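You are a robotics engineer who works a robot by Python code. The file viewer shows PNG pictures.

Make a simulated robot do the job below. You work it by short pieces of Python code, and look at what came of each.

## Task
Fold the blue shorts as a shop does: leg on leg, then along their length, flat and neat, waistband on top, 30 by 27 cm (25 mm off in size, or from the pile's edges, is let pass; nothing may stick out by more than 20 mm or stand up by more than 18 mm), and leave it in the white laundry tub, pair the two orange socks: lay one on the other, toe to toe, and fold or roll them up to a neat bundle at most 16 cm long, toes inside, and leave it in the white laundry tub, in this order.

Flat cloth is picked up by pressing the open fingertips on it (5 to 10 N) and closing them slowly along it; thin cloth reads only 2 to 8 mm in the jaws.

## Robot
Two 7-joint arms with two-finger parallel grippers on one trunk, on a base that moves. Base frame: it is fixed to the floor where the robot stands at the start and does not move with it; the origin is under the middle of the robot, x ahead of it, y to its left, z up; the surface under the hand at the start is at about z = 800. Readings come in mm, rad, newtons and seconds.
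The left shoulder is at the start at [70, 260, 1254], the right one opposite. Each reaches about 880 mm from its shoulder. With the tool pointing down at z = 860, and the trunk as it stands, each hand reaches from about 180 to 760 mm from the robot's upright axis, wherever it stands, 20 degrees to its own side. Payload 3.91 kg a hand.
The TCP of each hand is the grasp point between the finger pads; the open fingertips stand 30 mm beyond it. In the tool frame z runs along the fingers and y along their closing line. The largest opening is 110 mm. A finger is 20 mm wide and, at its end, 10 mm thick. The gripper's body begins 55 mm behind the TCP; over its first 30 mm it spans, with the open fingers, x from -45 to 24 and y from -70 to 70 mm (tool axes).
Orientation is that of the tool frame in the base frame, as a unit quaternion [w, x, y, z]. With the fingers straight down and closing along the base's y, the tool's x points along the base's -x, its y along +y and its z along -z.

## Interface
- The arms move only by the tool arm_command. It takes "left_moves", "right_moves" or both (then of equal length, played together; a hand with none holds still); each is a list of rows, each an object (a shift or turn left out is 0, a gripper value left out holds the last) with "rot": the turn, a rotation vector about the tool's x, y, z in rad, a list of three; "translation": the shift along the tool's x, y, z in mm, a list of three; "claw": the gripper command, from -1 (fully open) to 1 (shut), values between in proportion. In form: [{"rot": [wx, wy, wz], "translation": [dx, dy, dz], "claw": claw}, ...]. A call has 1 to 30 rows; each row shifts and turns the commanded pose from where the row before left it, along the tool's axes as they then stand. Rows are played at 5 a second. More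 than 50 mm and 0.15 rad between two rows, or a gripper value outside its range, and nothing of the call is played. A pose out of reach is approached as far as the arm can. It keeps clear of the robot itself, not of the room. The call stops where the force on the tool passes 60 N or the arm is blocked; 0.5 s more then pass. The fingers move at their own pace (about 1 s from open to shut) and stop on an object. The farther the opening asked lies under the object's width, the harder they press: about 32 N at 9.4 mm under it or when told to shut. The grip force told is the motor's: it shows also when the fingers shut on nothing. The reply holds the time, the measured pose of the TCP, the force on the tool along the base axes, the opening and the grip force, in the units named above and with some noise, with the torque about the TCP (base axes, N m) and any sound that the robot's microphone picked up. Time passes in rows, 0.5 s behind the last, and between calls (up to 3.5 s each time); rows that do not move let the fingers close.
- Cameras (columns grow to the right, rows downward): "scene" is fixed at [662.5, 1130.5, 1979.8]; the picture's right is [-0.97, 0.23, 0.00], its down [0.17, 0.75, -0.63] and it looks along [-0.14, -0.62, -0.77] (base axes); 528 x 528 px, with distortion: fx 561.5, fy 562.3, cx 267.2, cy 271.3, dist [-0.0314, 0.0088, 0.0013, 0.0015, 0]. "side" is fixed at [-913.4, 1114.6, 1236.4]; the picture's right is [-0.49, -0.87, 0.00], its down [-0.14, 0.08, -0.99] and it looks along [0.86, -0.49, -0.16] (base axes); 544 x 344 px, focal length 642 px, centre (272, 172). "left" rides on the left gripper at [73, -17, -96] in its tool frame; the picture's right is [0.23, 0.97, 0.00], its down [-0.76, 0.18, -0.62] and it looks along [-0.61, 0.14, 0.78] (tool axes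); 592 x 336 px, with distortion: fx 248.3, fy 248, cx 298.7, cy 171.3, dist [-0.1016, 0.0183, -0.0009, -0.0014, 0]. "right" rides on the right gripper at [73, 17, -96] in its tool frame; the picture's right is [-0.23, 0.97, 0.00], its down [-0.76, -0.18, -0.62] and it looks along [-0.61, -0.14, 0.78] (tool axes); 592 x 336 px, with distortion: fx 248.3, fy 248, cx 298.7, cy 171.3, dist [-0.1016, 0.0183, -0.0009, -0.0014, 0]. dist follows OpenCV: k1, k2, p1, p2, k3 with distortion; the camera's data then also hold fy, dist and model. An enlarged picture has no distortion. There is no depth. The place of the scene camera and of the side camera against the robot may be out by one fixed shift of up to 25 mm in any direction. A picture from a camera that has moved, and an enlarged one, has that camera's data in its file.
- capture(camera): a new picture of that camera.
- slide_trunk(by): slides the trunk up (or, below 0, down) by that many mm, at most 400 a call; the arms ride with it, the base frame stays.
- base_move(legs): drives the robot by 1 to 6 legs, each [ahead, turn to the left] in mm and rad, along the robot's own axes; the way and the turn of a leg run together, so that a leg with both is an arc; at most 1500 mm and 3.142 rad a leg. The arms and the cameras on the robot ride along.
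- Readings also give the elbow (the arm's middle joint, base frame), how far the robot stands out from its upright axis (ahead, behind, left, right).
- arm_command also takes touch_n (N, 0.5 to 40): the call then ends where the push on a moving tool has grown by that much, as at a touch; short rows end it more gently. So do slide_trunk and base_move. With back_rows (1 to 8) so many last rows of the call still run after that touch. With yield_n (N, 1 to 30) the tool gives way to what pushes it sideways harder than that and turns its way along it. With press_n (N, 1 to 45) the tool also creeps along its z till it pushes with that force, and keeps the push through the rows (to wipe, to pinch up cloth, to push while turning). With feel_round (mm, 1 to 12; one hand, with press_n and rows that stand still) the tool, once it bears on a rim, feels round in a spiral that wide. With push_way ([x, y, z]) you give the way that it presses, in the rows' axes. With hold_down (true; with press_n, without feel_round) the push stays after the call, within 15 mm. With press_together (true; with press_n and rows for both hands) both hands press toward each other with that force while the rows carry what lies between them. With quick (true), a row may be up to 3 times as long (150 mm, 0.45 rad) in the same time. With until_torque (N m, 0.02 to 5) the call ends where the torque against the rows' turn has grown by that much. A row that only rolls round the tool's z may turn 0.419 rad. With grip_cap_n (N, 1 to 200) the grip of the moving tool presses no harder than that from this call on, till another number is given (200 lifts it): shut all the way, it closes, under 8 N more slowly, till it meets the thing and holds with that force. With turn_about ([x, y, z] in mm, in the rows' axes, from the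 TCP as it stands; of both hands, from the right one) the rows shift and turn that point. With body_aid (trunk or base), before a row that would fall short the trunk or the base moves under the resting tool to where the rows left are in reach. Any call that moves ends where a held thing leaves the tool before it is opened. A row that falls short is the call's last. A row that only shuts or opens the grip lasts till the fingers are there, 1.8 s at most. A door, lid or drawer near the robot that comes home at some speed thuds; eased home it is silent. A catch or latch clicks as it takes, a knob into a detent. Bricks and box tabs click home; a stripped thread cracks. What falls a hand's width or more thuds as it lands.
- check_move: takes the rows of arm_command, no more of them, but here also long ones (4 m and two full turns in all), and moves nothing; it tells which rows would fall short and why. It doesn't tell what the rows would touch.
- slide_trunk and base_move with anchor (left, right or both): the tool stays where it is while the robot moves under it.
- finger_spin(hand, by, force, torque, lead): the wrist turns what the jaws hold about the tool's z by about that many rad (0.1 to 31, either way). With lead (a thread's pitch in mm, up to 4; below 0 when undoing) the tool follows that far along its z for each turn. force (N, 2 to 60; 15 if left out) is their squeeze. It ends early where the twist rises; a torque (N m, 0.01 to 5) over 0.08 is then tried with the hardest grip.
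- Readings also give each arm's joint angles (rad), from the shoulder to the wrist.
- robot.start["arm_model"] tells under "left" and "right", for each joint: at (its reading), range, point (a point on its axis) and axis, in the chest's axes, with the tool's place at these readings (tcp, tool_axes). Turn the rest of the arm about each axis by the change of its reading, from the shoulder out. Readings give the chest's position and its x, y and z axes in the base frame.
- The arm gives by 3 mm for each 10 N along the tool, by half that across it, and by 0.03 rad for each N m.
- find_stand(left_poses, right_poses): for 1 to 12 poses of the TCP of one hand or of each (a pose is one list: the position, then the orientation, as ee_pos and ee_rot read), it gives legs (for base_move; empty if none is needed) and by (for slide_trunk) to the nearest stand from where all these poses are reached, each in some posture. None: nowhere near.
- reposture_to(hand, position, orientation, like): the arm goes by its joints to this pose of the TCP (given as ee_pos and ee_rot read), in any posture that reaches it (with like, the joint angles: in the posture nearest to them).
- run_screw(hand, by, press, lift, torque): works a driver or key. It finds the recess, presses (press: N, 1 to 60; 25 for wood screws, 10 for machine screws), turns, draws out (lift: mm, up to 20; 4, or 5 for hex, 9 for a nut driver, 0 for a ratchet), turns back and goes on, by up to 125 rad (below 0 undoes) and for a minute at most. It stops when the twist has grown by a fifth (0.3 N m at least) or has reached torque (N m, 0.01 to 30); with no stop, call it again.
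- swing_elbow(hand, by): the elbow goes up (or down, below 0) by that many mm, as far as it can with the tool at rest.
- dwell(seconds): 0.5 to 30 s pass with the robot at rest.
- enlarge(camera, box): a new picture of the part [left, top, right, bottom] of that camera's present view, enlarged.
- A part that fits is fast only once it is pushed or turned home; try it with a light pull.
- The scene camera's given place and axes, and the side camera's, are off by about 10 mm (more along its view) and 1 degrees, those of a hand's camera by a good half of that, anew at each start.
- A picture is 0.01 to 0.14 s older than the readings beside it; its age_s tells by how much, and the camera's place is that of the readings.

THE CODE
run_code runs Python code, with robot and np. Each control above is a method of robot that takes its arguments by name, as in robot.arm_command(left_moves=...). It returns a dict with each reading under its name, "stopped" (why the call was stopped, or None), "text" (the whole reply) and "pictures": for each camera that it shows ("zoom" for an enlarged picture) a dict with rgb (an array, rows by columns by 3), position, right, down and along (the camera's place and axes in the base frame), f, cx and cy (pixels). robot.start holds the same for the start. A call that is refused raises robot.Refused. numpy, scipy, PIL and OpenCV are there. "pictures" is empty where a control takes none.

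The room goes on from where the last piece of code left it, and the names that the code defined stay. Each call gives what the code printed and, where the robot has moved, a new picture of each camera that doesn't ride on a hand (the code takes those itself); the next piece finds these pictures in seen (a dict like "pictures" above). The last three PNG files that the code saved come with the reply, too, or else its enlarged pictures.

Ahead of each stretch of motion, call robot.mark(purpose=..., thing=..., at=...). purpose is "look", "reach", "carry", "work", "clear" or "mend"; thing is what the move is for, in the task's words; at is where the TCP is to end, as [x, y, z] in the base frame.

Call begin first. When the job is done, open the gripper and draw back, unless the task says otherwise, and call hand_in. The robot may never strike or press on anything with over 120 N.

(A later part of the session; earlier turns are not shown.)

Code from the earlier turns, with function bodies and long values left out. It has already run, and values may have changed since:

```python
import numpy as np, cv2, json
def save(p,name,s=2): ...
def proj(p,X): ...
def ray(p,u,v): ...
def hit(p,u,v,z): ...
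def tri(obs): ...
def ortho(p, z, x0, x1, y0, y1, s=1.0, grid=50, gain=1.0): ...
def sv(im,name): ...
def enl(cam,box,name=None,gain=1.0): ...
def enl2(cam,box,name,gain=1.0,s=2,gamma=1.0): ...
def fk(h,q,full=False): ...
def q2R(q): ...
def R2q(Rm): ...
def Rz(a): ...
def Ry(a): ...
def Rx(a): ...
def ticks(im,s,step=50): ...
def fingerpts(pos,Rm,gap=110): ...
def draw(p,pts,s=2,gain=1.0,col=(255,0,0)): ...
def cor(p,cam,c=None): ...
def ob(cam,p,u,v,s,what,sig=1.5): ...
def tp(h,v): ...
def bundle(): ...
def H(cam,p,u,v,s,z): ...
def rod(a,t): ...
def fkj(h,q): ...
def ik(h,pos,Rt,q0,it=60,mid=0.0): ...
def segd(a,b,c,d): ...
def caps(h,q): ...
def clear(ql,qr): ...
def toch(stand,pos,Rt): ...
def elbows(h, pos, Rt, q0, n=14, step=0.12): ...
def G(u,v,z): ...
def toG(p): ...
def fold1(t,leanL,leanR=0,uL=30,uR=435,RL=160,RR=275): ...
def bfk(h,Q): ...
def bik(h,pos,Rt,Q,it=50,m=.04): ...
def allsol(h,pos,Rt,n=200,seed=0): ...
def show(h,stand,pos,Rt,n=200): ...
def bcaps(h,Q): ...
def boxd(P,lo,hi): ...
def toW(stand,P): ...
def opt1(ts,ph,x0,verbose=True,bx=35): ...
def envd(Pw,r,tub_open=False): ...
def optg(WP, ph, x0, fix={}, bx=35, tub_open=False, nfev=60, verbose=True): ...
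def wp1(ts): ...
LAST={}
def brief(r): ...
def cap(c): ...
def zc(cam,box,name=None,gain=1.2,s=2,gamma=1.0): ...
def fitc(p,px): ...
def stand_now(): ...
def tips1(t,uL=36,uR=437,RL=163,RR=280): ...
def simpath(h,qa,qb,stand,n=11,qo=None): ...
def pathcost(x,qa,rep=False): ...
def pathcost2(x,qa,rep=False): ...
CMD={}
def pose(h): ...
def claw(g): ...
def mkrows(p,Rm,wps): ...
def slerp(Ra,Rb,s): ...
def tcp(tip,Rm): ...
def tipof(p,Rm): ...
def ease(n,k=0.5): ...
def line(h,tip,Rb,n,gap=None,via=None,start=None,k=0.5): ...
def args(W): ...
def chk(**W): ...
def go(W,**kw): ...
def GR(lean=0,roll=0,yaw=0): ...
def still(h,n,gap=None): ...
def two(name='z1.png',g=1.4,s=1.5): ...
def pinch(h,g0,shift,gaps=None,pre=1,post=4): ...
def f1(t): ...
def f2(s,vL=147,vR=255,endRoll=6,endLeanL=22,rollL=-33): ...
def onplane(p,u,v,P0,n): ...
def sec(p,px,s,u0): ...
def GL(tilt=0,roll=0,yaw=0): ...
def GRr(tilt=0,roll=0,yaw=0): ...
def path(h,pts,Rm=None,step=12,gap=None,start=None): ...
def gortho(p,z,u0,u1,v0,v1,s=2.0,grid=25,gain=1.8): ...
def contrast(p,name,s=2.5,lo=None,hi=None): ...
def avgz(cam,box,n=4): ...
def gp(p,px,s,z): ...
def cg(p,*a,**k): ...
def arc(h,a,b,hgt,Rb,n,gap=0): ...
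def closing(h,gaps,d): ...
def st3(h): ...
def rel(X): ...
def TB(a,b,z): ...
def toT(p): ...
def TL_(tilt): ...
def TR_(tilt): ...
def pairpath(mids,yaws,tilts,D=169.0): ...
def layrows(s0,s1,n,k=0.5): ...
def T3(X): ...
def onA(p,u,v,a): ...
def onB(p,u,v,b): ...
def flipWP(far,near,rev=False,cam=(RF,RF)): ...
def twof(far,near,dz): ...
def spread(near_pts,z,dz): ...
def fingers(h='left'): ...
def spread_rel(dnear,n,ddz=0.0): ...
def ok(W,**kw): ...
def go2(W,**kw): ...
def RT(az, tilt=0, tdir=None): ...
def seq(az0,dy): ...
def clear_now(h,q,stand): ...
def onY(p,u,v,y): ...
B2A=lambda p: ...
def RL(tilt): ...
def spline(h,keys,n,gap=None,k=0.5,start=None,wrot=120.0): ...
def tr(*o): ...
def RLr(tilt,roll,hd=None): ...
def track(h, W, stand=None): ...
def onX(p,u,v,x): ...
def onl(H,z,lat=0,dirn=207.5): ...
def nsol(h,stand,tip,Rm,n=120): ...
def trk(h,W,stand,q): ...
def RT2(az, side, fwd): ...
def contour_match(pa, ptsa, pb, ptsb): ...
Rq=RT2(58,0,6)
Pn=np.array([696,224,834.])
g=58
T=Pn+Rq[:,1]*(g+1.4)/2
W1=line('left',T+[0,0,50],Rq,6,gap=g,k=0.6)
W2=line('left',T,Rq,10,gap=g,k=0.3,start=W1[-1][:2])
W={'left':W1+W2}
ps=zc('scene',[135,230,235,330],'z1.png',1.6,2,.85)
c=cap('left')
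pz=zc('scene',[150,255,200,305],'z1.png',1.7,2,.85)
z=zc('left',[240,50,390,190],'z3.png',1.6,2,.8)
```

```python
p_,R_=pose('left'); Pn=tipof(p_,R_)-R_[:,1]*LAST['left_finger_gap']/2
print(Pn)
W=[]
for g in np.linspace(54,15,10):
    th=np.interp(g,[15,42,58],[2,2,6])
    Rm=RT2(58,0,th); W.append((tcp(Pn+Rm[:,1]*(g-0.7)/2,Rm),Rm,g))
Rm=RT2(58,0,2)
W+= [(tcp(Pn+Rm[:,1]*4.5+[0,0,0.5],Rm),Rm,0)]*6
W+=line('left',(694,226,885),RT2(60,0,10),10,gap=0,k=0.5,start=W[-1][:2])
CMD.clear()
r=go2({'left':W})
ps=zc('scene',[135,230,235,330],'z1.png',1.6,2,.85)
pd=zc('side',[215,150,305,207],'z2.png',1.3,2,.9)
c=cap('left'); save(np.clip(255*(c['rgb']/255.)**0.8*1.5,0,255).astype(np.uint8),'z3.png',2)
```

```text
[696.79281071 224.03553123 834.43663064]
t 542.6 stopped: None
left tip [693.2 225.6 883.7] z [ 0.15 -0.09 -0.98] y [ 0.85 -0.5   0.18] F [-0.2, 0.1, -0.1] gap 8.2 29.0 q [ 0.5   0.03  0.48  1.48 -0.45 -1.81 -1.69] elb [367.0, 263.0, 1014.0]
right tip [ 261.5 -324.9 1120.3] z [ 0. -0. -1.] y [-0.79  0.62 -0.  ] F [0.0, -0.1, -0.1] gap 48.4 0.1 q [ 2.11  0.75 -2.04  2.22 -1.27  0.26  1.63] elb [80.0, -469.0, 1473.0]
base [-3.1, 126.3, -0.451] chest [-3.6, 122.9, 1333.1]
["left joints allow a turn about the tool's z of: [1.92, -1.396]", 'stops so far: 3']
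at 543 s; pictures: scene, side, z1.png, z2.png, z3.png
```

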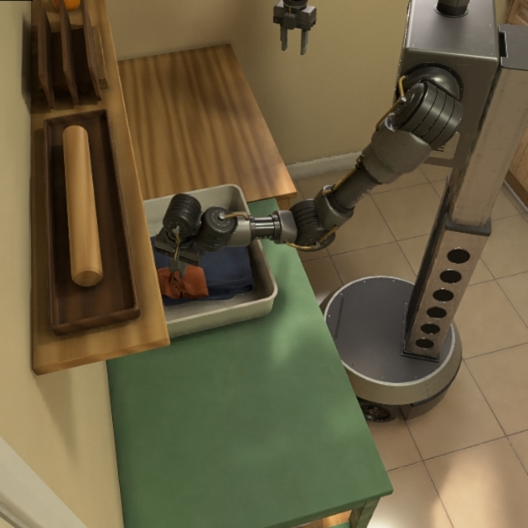

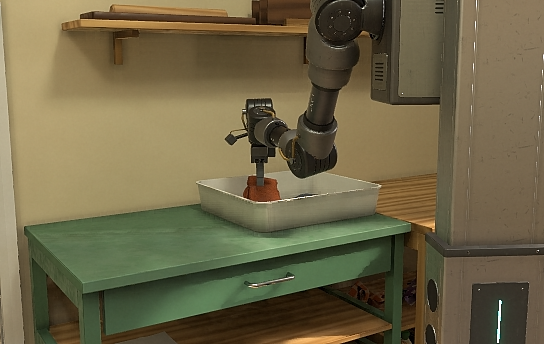

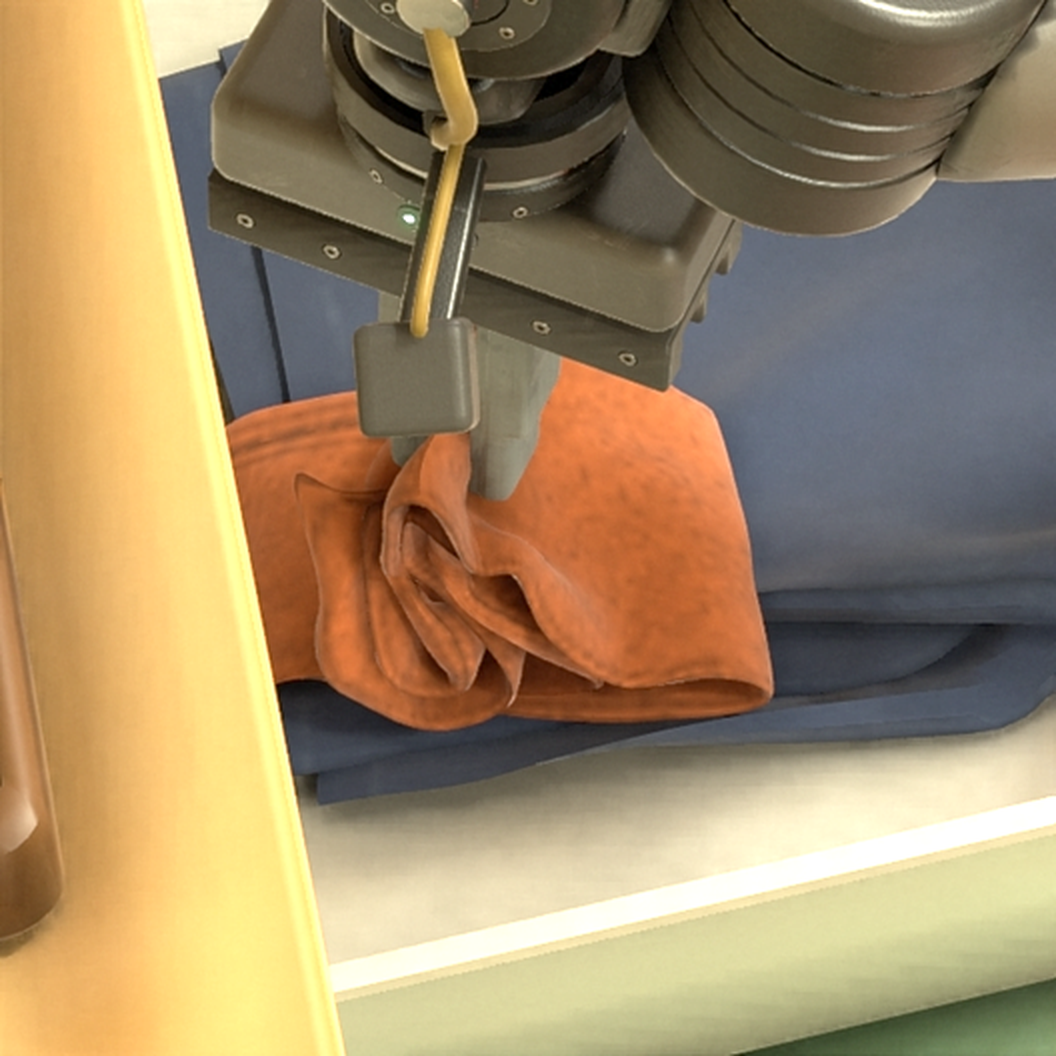

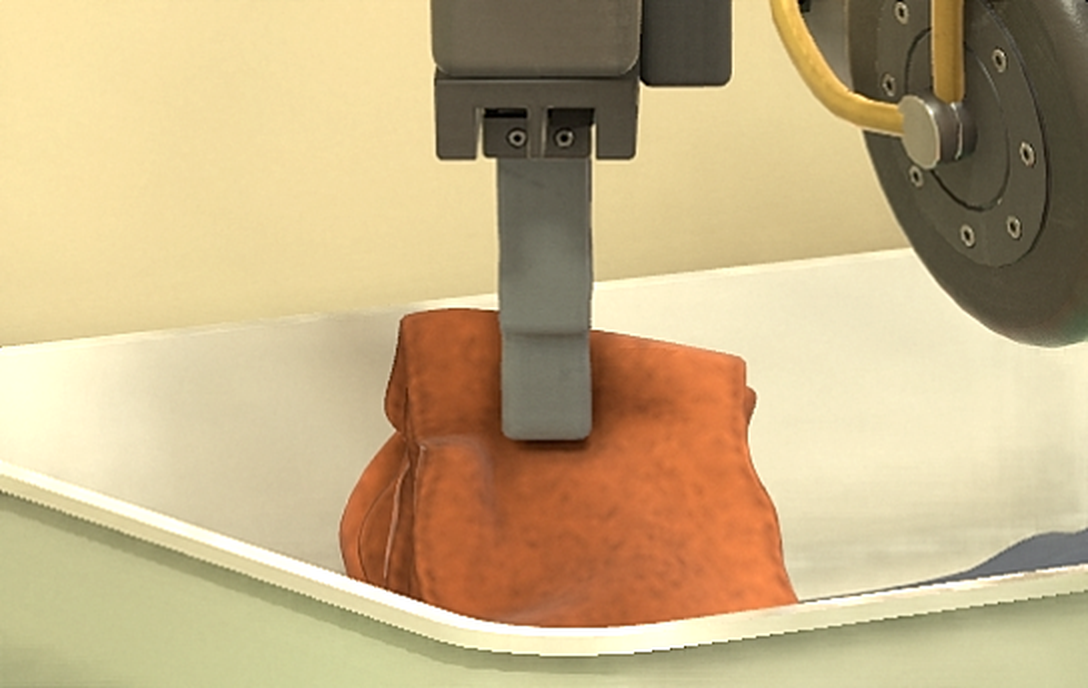

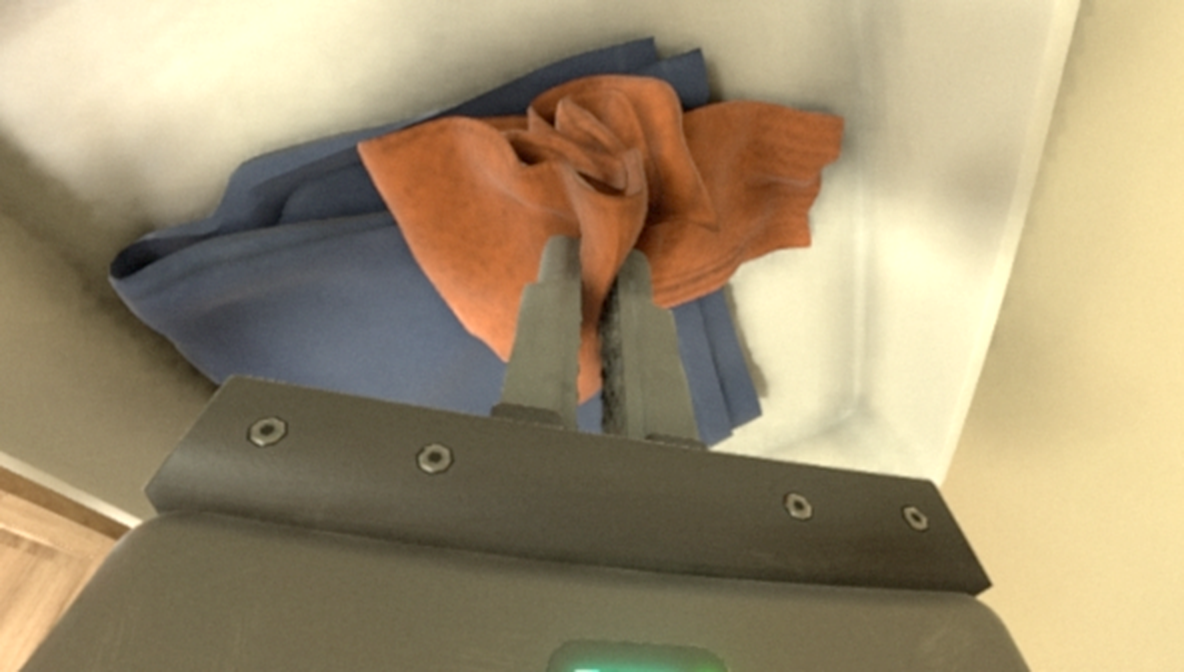

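```python
keys=[((668,235,920),RT2(64,0,18)),((634,246,955),RT2(67,0,27))]
W={'left':spline('left',keys,14,gap=0,k=0.5)}
print(ok(W)); Q=track('left',W['left']); print(np.round(Q[[4,7,10,13]],2)); print([clear_now('left',q,stand_now())[0].min() for q in Q[::3]])
if ok(W):
    r=go2(W)
    ps=zc('scene',[135,215,245,325],'z1.png',1.6,2,.85)
    pd=zc('side',[210,135,320,207],'z2.png',1.3,2,.9)
    c=cap('left'); save(np.clip(255*(c['rgb']/255.)**0.8*1.5,0,255).astype(np.uint8),'z3.png',2)
```

```text
True
[[ 0.45 -0.03  0.55  1.68 -0.44 -1.85 -1.71]
 [ 0.42 -0.1   0.61  1.83 -0.44 -1.85 -1.75]
 [ 0.39 -0.16  0.67  1.96 -0.43 -1.85 -1.8 ]
 [ 0.38 -0.21  0.71  2.04 -0.42 -1.85 -1.85]]
[np.float64(152.0), np.float64(151.0), np.float64(154.0), np.float64(165.0), np.float64(178.0)]
t 546.0 stopped: None
left tip [632.8 245.7 953.5] z [ 0.42 -0.18 -0.89] y [ 0.82 -0.35  0.46] F [-0.1, 0.1, 0.0] gap 8.2 29.3 q [ 0.36 -0.19  0.67  2.05 -0.36 -1.84 -1.87] elb [288.0, 212.0, 990.0]
right tip [ 261.5 -324.9 1120.3] z [ 0. -0. -1.] y [-0.79  0.62 -0.  ] F [-0.5, -0.1, -0.2] gap 48.4 0.0 q [ 2.11  0.75 -2.04  2.22 -1.27  0.26  1.63] elb [80.0, -469.0, 1473.0]
base [-3.1, 126.3, -0.451] chest [-3.6, 123.0, 1333.0]
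["left joints allow a turn about the tool's z of: [0.175, -1.222]", 'stops so far: 3']
at 546 s; pictures: scene, side, z1.png, z2.png, z3.png
```

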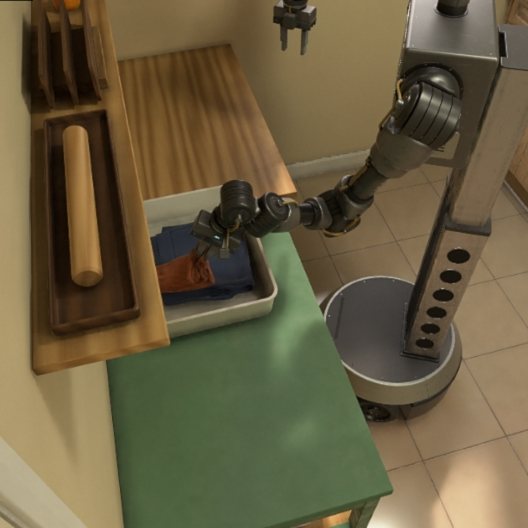

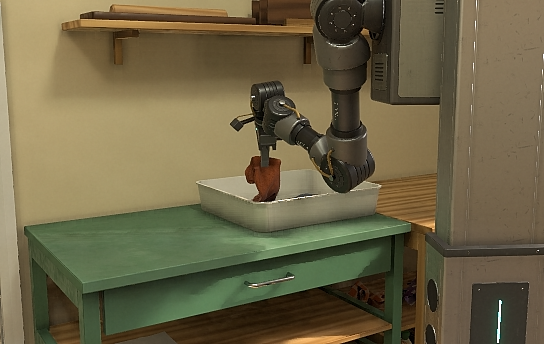

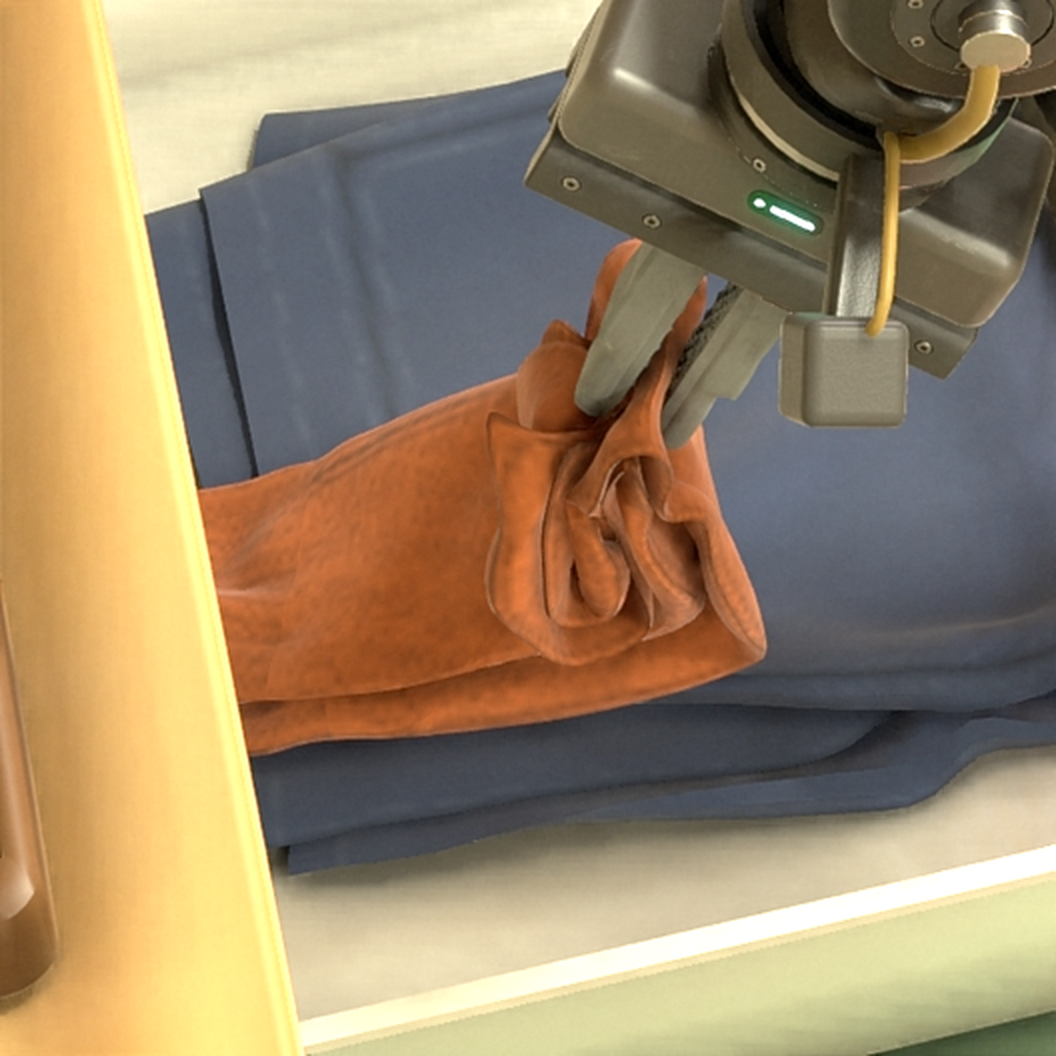

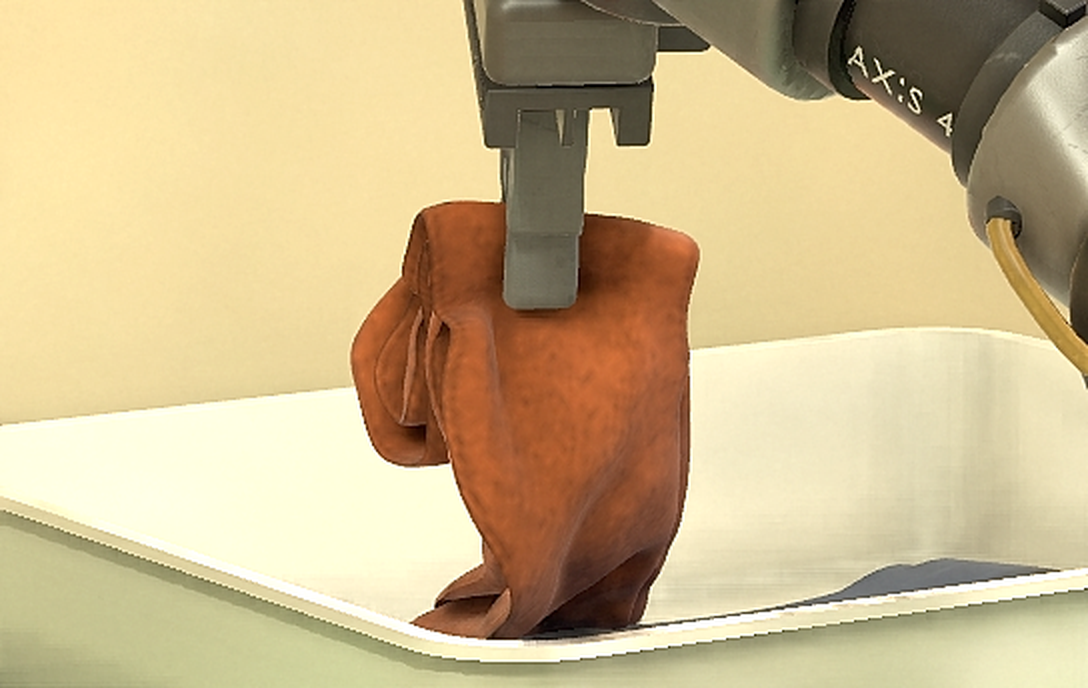

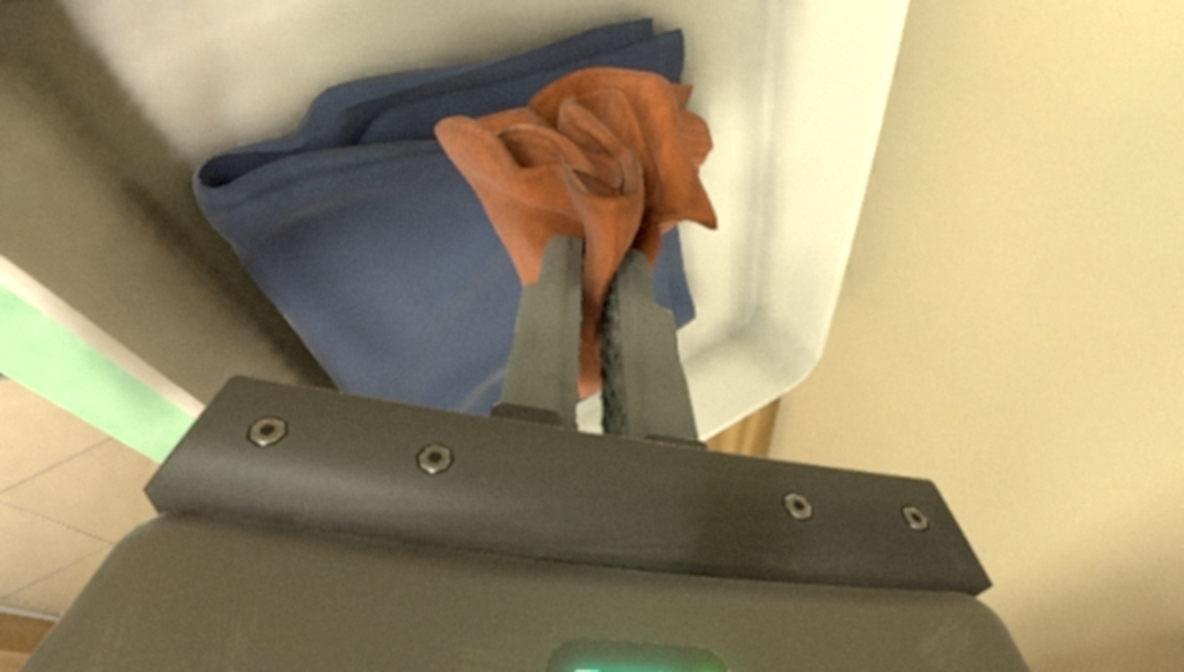

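```python
z=zc('left',[270,0,400,130],'z3.png',1.6,2,.8)
pd2=zc('side',[240,178,285,206],'z2.png',1.6,2,.85)
print('heel',tr((ps,766,648),(c,434,128)))
print('toe L',tr((ps,490,414),(c,717,227)))
print('toe fold',tr((ps,560,662),(pd,400,465)))
for u,v in [(692,86),(712,145),(700,115),(700,167),(683,32),(652,20),(680,228)]:
    print((u,v),[np.round(hit(c,u/2,v/2,zz)[:2]) for zz in (812,825,838)])
save(ortho(ps,830,580,820,100,340,3.5,20,1.7),'z1.png',1)
```

```text
heel (array([609., 272., 880.]), [0.4, 0.4])
toe L (array([668., 252., 966.]), [0.6, 0.6])
toe fold (array([661., 275., 895.]), [1.4, 1.4])
(692, 86) [array([765., 222.]), array([756., 228.]), array([747., 234.])]
(712, 145) [array([781., 178.]), array([771., 187.]), array([761., 196.])]
(700, 115) [array([771., 202.]), array([762., 209.]), array([752., 217.])]
(700, 167) [array([771., 165.]), array([762., 175.]), array([753., 184.])]
(683, 32) [array([759., 253.]), array([750., 258.]), array([742., 262.])]
(652, 20) [array([740., 263.]), array([732., 268.]), array([725., 272.])]
(680, 228) [array([755., 122.]), array([746., 134.]), array([738., 145.])]
at 546 s; pictures: z3.png, z2.png, z1.png
```

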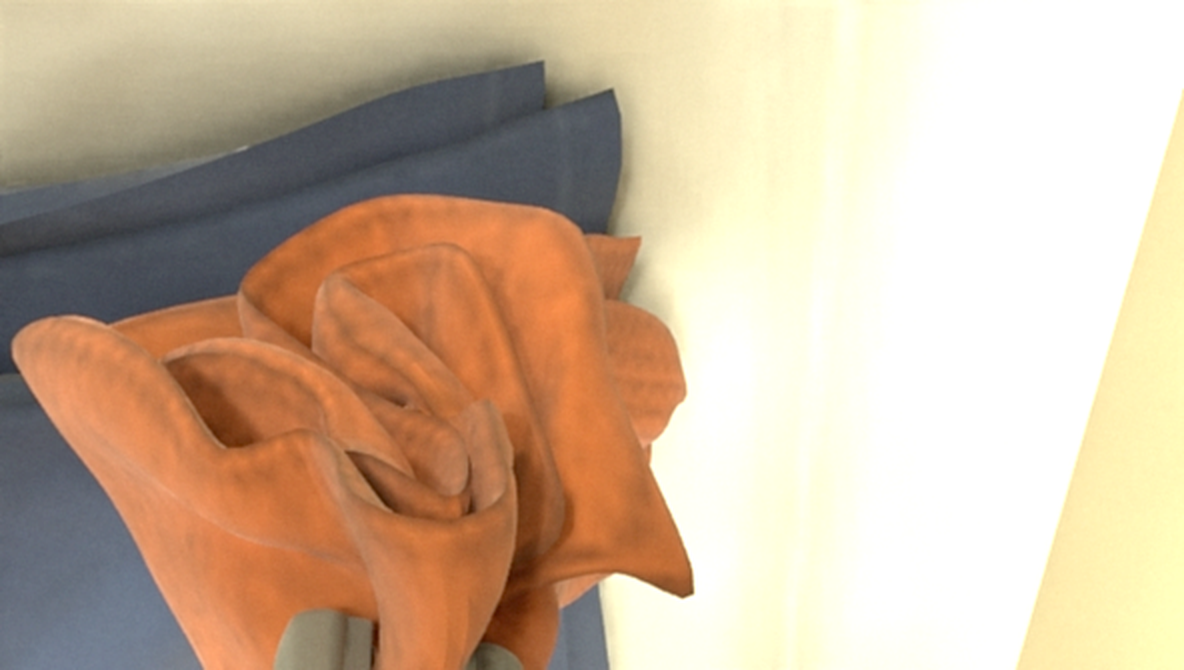

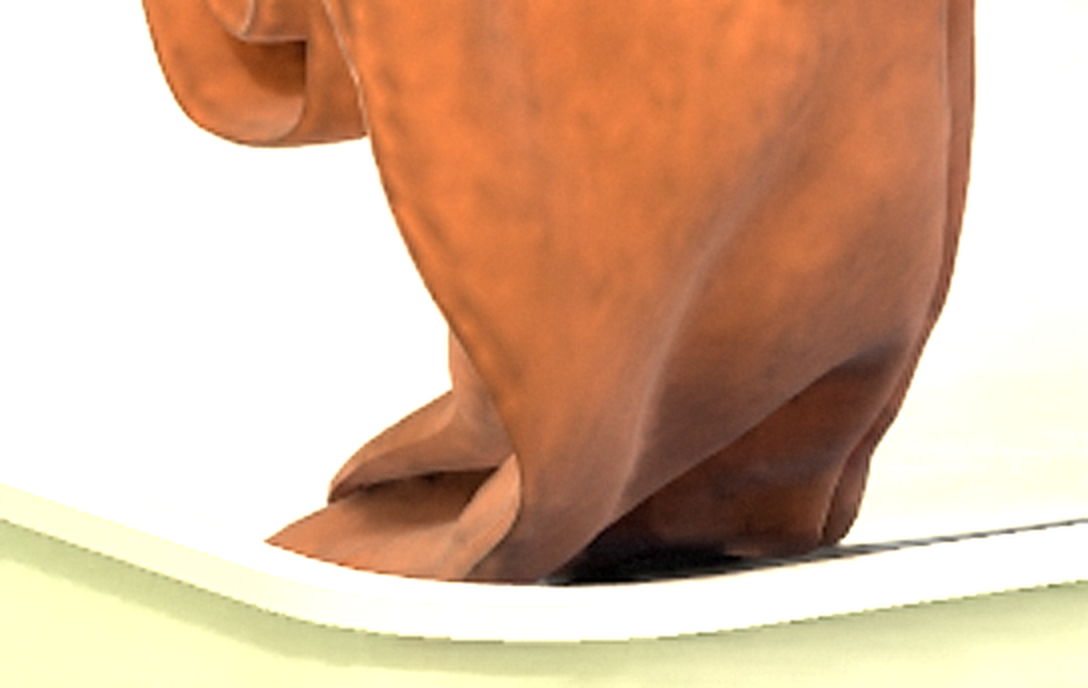

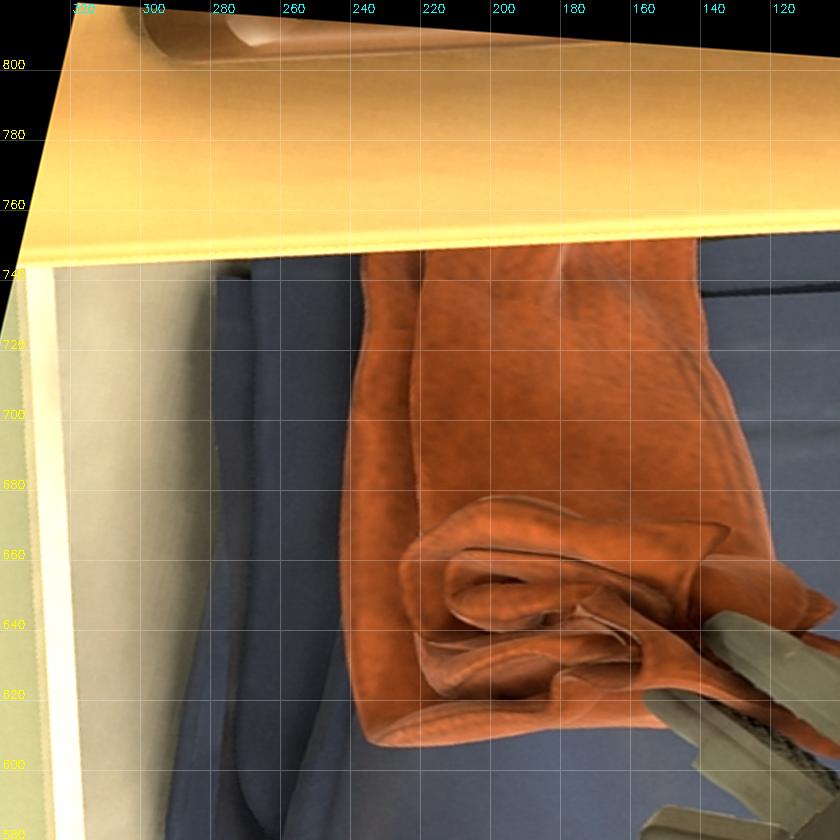

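```python
keys=[((638,240,918),RT2(66,0,20)),((654,232,896),RT2(64,0,13)),((690,219,886),RT2(62,0,5)),((723,207,858),RT2(61,0,-3))]
W={'left':spline('left',keys,24,gap=0,k=0.4)}
print(ok(W)); Q=track('left',W['left']); print(np.round(Q[[4,8,12,16,23]],2)); print([clear_now('left',q,stand_now())[0].min() for q in Q[::4]])
robot.mark(purpose='mend',thing='orange socks',at=[float(x) for x in W['left'][-1][0]])
if ok(W):
    r=go2(W)
    ps=zc('scene',[135,230,235,330],'z1.png',1.6,2,.85)
    pd=zc('side',[215,150,305,207],'z2.png',1.3,2,.9)
    c=cap('left'); save(np.clip(255*(c['rgb']/255.)**0.8*1.5,0,255).astype(np.uint8),'z3.png',2)
```

```text
True
[[ 0.35 -0.14  0.62  1.95 -0.38 -1.84 -1.79]
 [ 0.36 -0.08  0.55  1.81 -0.4  -1.86 -1.72]
 [ 0.45  0.    0.47  1.61 -0.4  -1.88 -1.66]
 [ 0.55  0.07  0.39  1.38 -0.39 -1.87 -1.62]
 [ 0.69  0.15  0.26  1.01 -0.35 -1.77 -1.58]]
[np.float64(181.0), np.float64(181.0), np.float64(175.0), np.float64(159.0), np.float64(137.0), np.float64(111.0)]
t 551.5 stopped: None
left tip [722.6 206.6 856.8] z [-0.04  0.02 -1.  ] y [ 0.87 -0.49 -0.04] F [-0.4, 0.2, 0.6] gap 8.2 29.1 q [ 0.68  0.15  0.26  1.02 -0.35 -1.77 -1.58] elb [432.0, 274.0, 1062.0]
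right tip [ 261.6 -324.8 1120.3] z [ 0. -0. -1.] y [-0.79  0.62 -0.  ] F [-0.3, -0.3, -0.1] gap 48.4 0.0 q [ 2.11  0.75 -2.04  2.22 -1.27  0.26  1.63] elb [80.0, -469.0, 1473.0]
base [-3.1, 126.3, -0.451] chest [-3.4, 123.0, 1333.0]
["left joints allow a turn about the tool's z of: [2.443, -1.571]", 'stops so far: 3']
at 552 s; pictures: scene, side, z1.png, z2.png, z3.png
```

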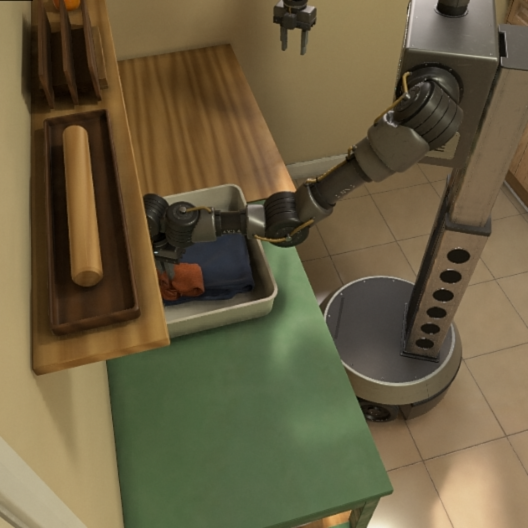

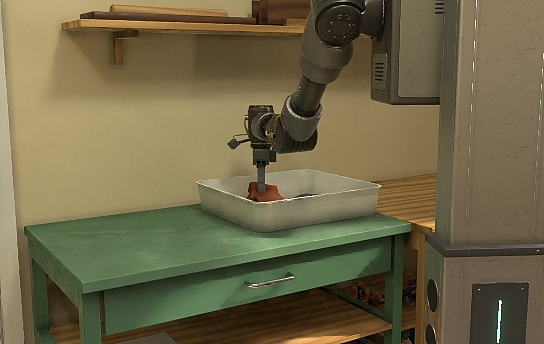

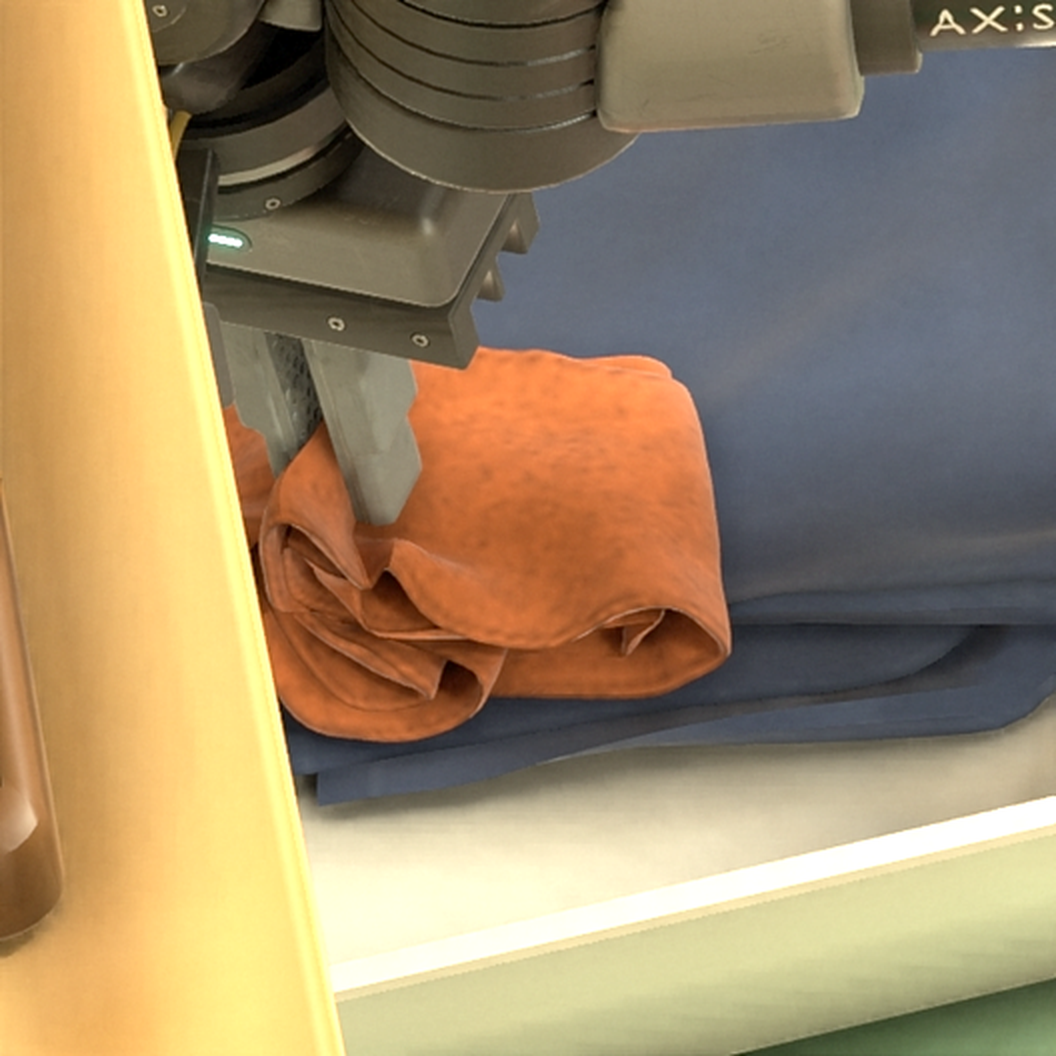

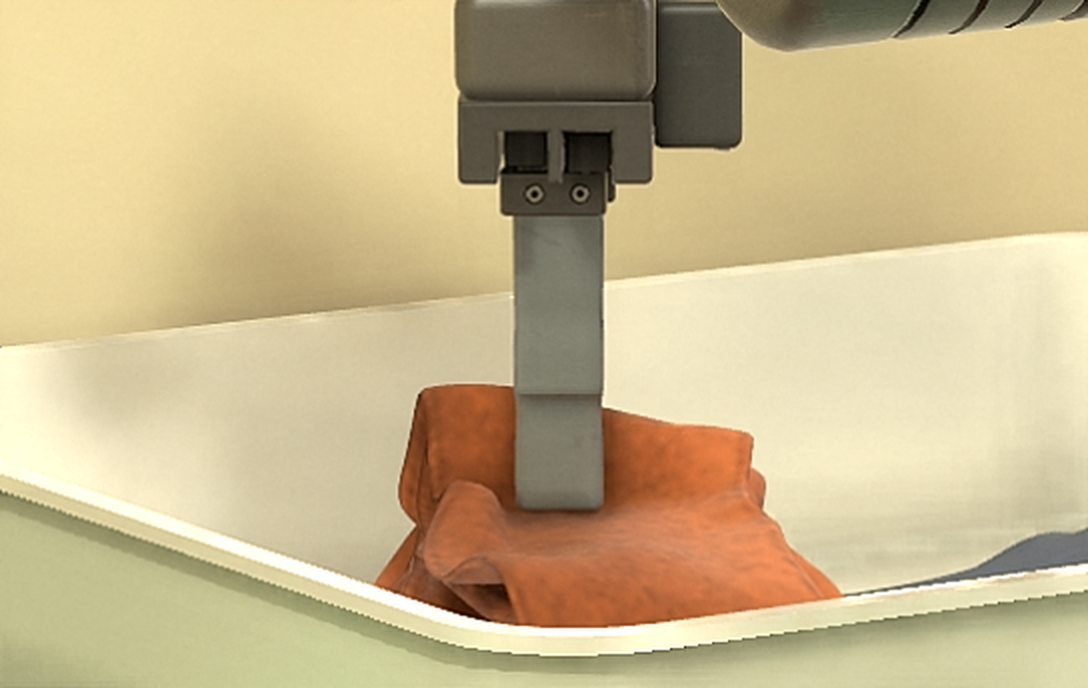

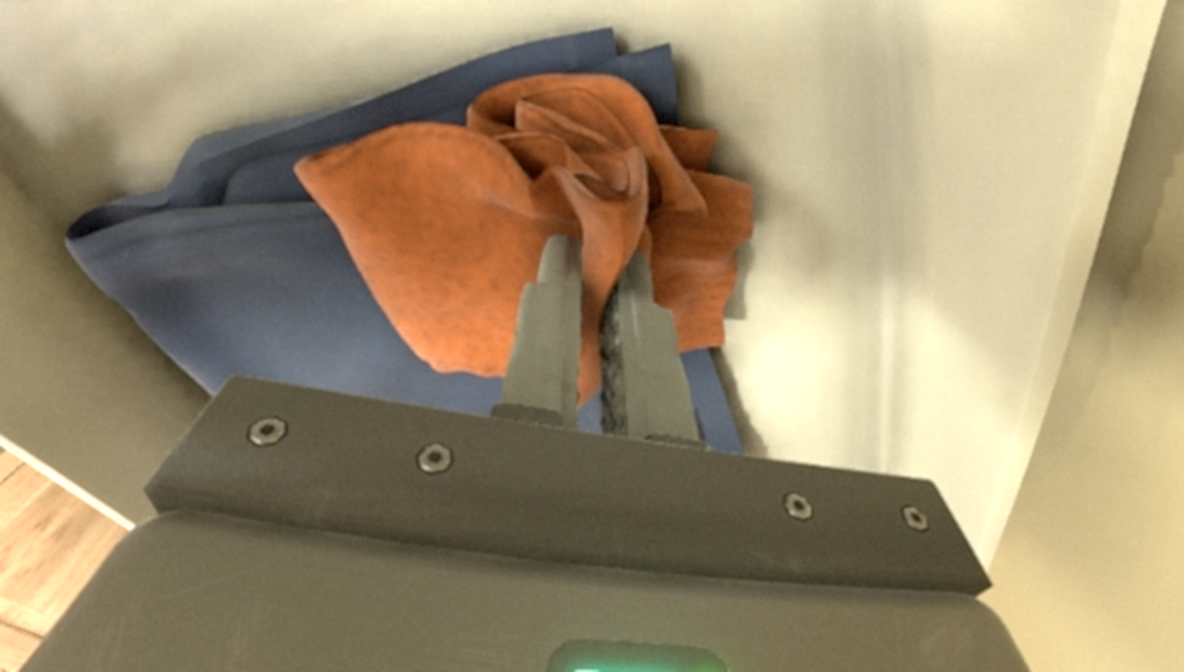

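```python
print('heel',tr((ps,730,648),(c,295,165)))
print('fold right',tr((ps,670,370),(c,432,368)))
print('toe fold',tr((ps,490,690),(c,470,105)))
print('toe fold inner',tr((ps,433,697),(c,518,100)))
print('fold1 left top',tr((ps,280,512),(pd,425,387)))
for n,u,v in [('A end L',717,131),('B end L',752,187),('B end M',750,238),('B end R',724,345),('toe L',707,210)]:
    print(n,[np.round(hit(c,u/2,v/2,zz)[:2]) for zz in (812,825,838,850)])
z=zc('left',[240,30,390,190],'z3.png',1.6,2,.8)
save(ortho(c,830,580,820,100,340,3.5,20,1.7),'z2.png',1)
```

```text
heel (array([638., 260., 838.]), [1.2, 1.2])
fold right (array([640., 169., 837.]), [0.3, 0.3])
toe fold (array([697., 258., 834.]), [0.5, 0.5])
toe fold inner (array([711., 255., 832.]), [0.4, 0.4])
fold1 left top (array([737., 233., 885.]), [0.0, 0.0])
A end L [array([769., 224.]), array([767., 228.]), array([766., 232.]), array([764., 236.])]
B end L [array([778., 201.]), array([776., 207.]), array([774., 213.]), array([772., 218.])]
B end M [array([775., 181.]), array([773., 188.]), array([771., 195.]), array([769., 202.])]
B end R [array([759., 131.]), array([758., 142.]), array([757., 152.]), array([756., 162.])]
toe L [array([761., 197.]), array([760., 202.]), array([759., 208.]), array([758., 214.])]
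at 552 s; pictures: z3.png, z2.png
```

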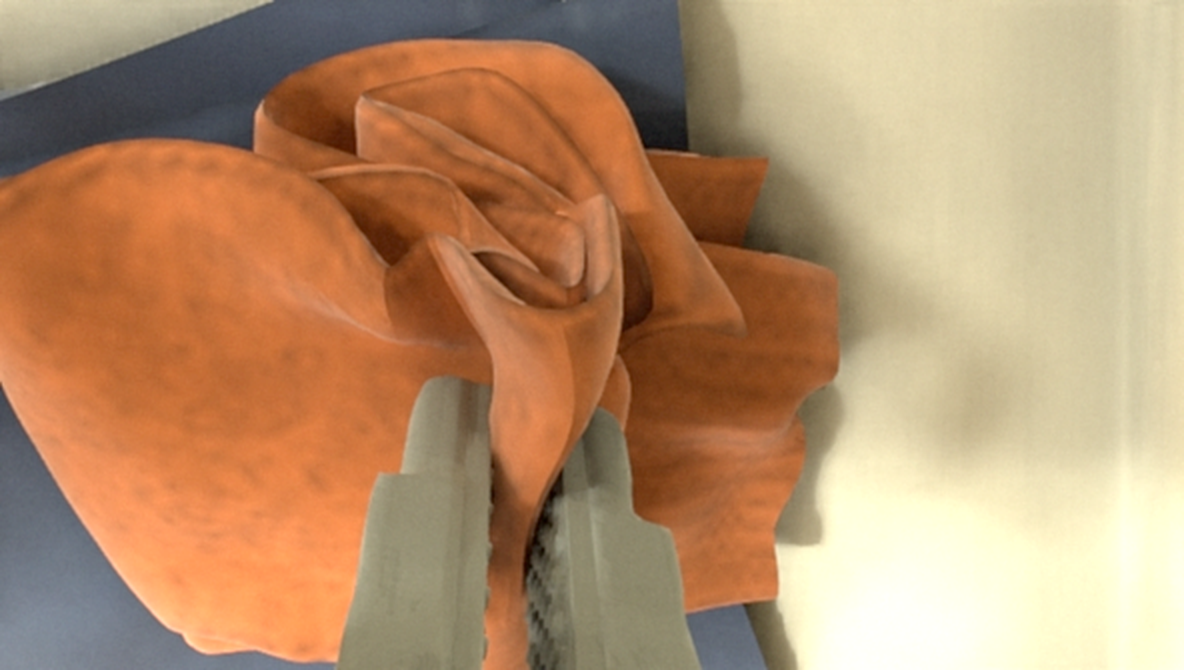

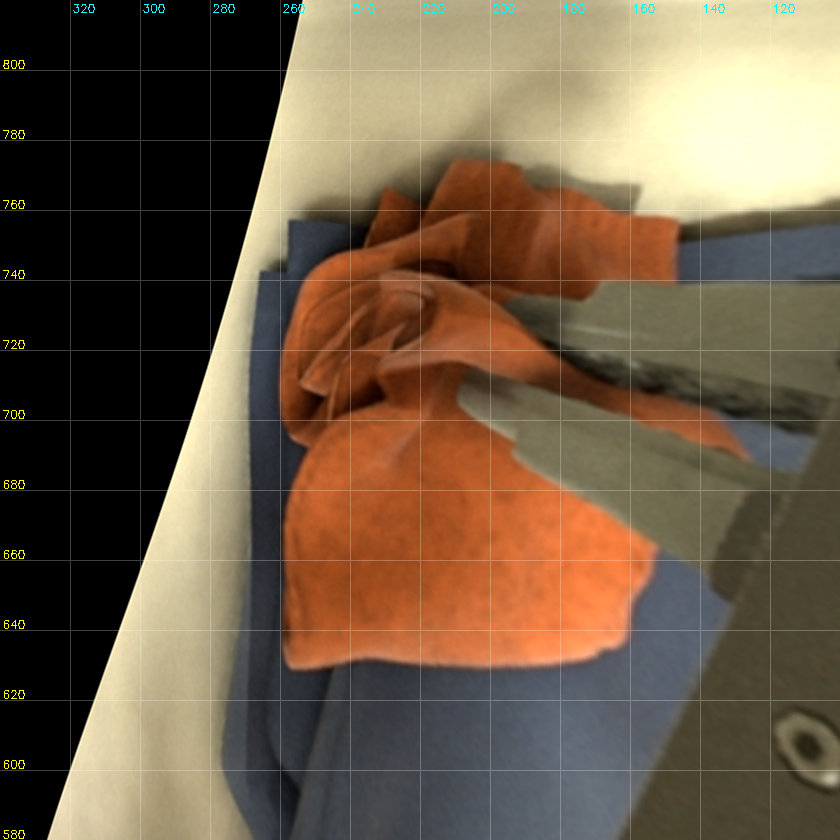

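```python
p_,R_=CMD['left']; T0=tipof(p_,R_); u=R_[:,1]
W=[(tcp(T0+u*2,R_),R_,15),(tcp(T0+u*4,R_),R_,19),(tcp(T0+u*5,R_),R_,19),(tcp(T0+u*5,R_),R_,19)]
W+=line('left',T0+u*5+[0,0,10],RT2(61,0,2),5,gap=19,start=W[-1][:2],k=0.6)
r=go2({'left':W})
ps=zc('scene',[135,230,235,330],'z1.png',1.6,2,.85)
pd=zc('side',[215,150,305,207],'z2.png',1.3,2,.9)
c=cap('left'); z=zc('left',[240,30,390,190],'z3.png',1.6,2,.8)
```

```text
t 553.6 stopped: None
left tip [726.6 204.4 866.4] z [ 0.04 -0.02 -1.  ] y [ 0.87 -0.49  0.04] F [-0.1, 0.2, 0.0] gap 19.1 0.1 q [ 0.64  0.13  0.3   1.13 -0.37 -1.75 -1.59] elb [420.0, 273.0, 1052.0]
right tip [ 261.5 -324.8 1120.3] z [ 0. -0. -1.] y [-0.79  0.62 -0.  ] F [-0.5, -0.4, -0.2] gap 48.4 0.0 q [ 2.11  0.75 -2.04  2.22 -1.27  0.26  1.63] elb [80.0, -469.0, 1473.0]
base [-3.1, 126.3, -0.451] chest [-3.6, 123.0, 1333.0]
["left joints allow a turn about the tool's z of: [2.618, -6.283]", 'stops so far: 3']
at 554 s; pictures: scene, side, z1.png, z2.png, z3.png
```

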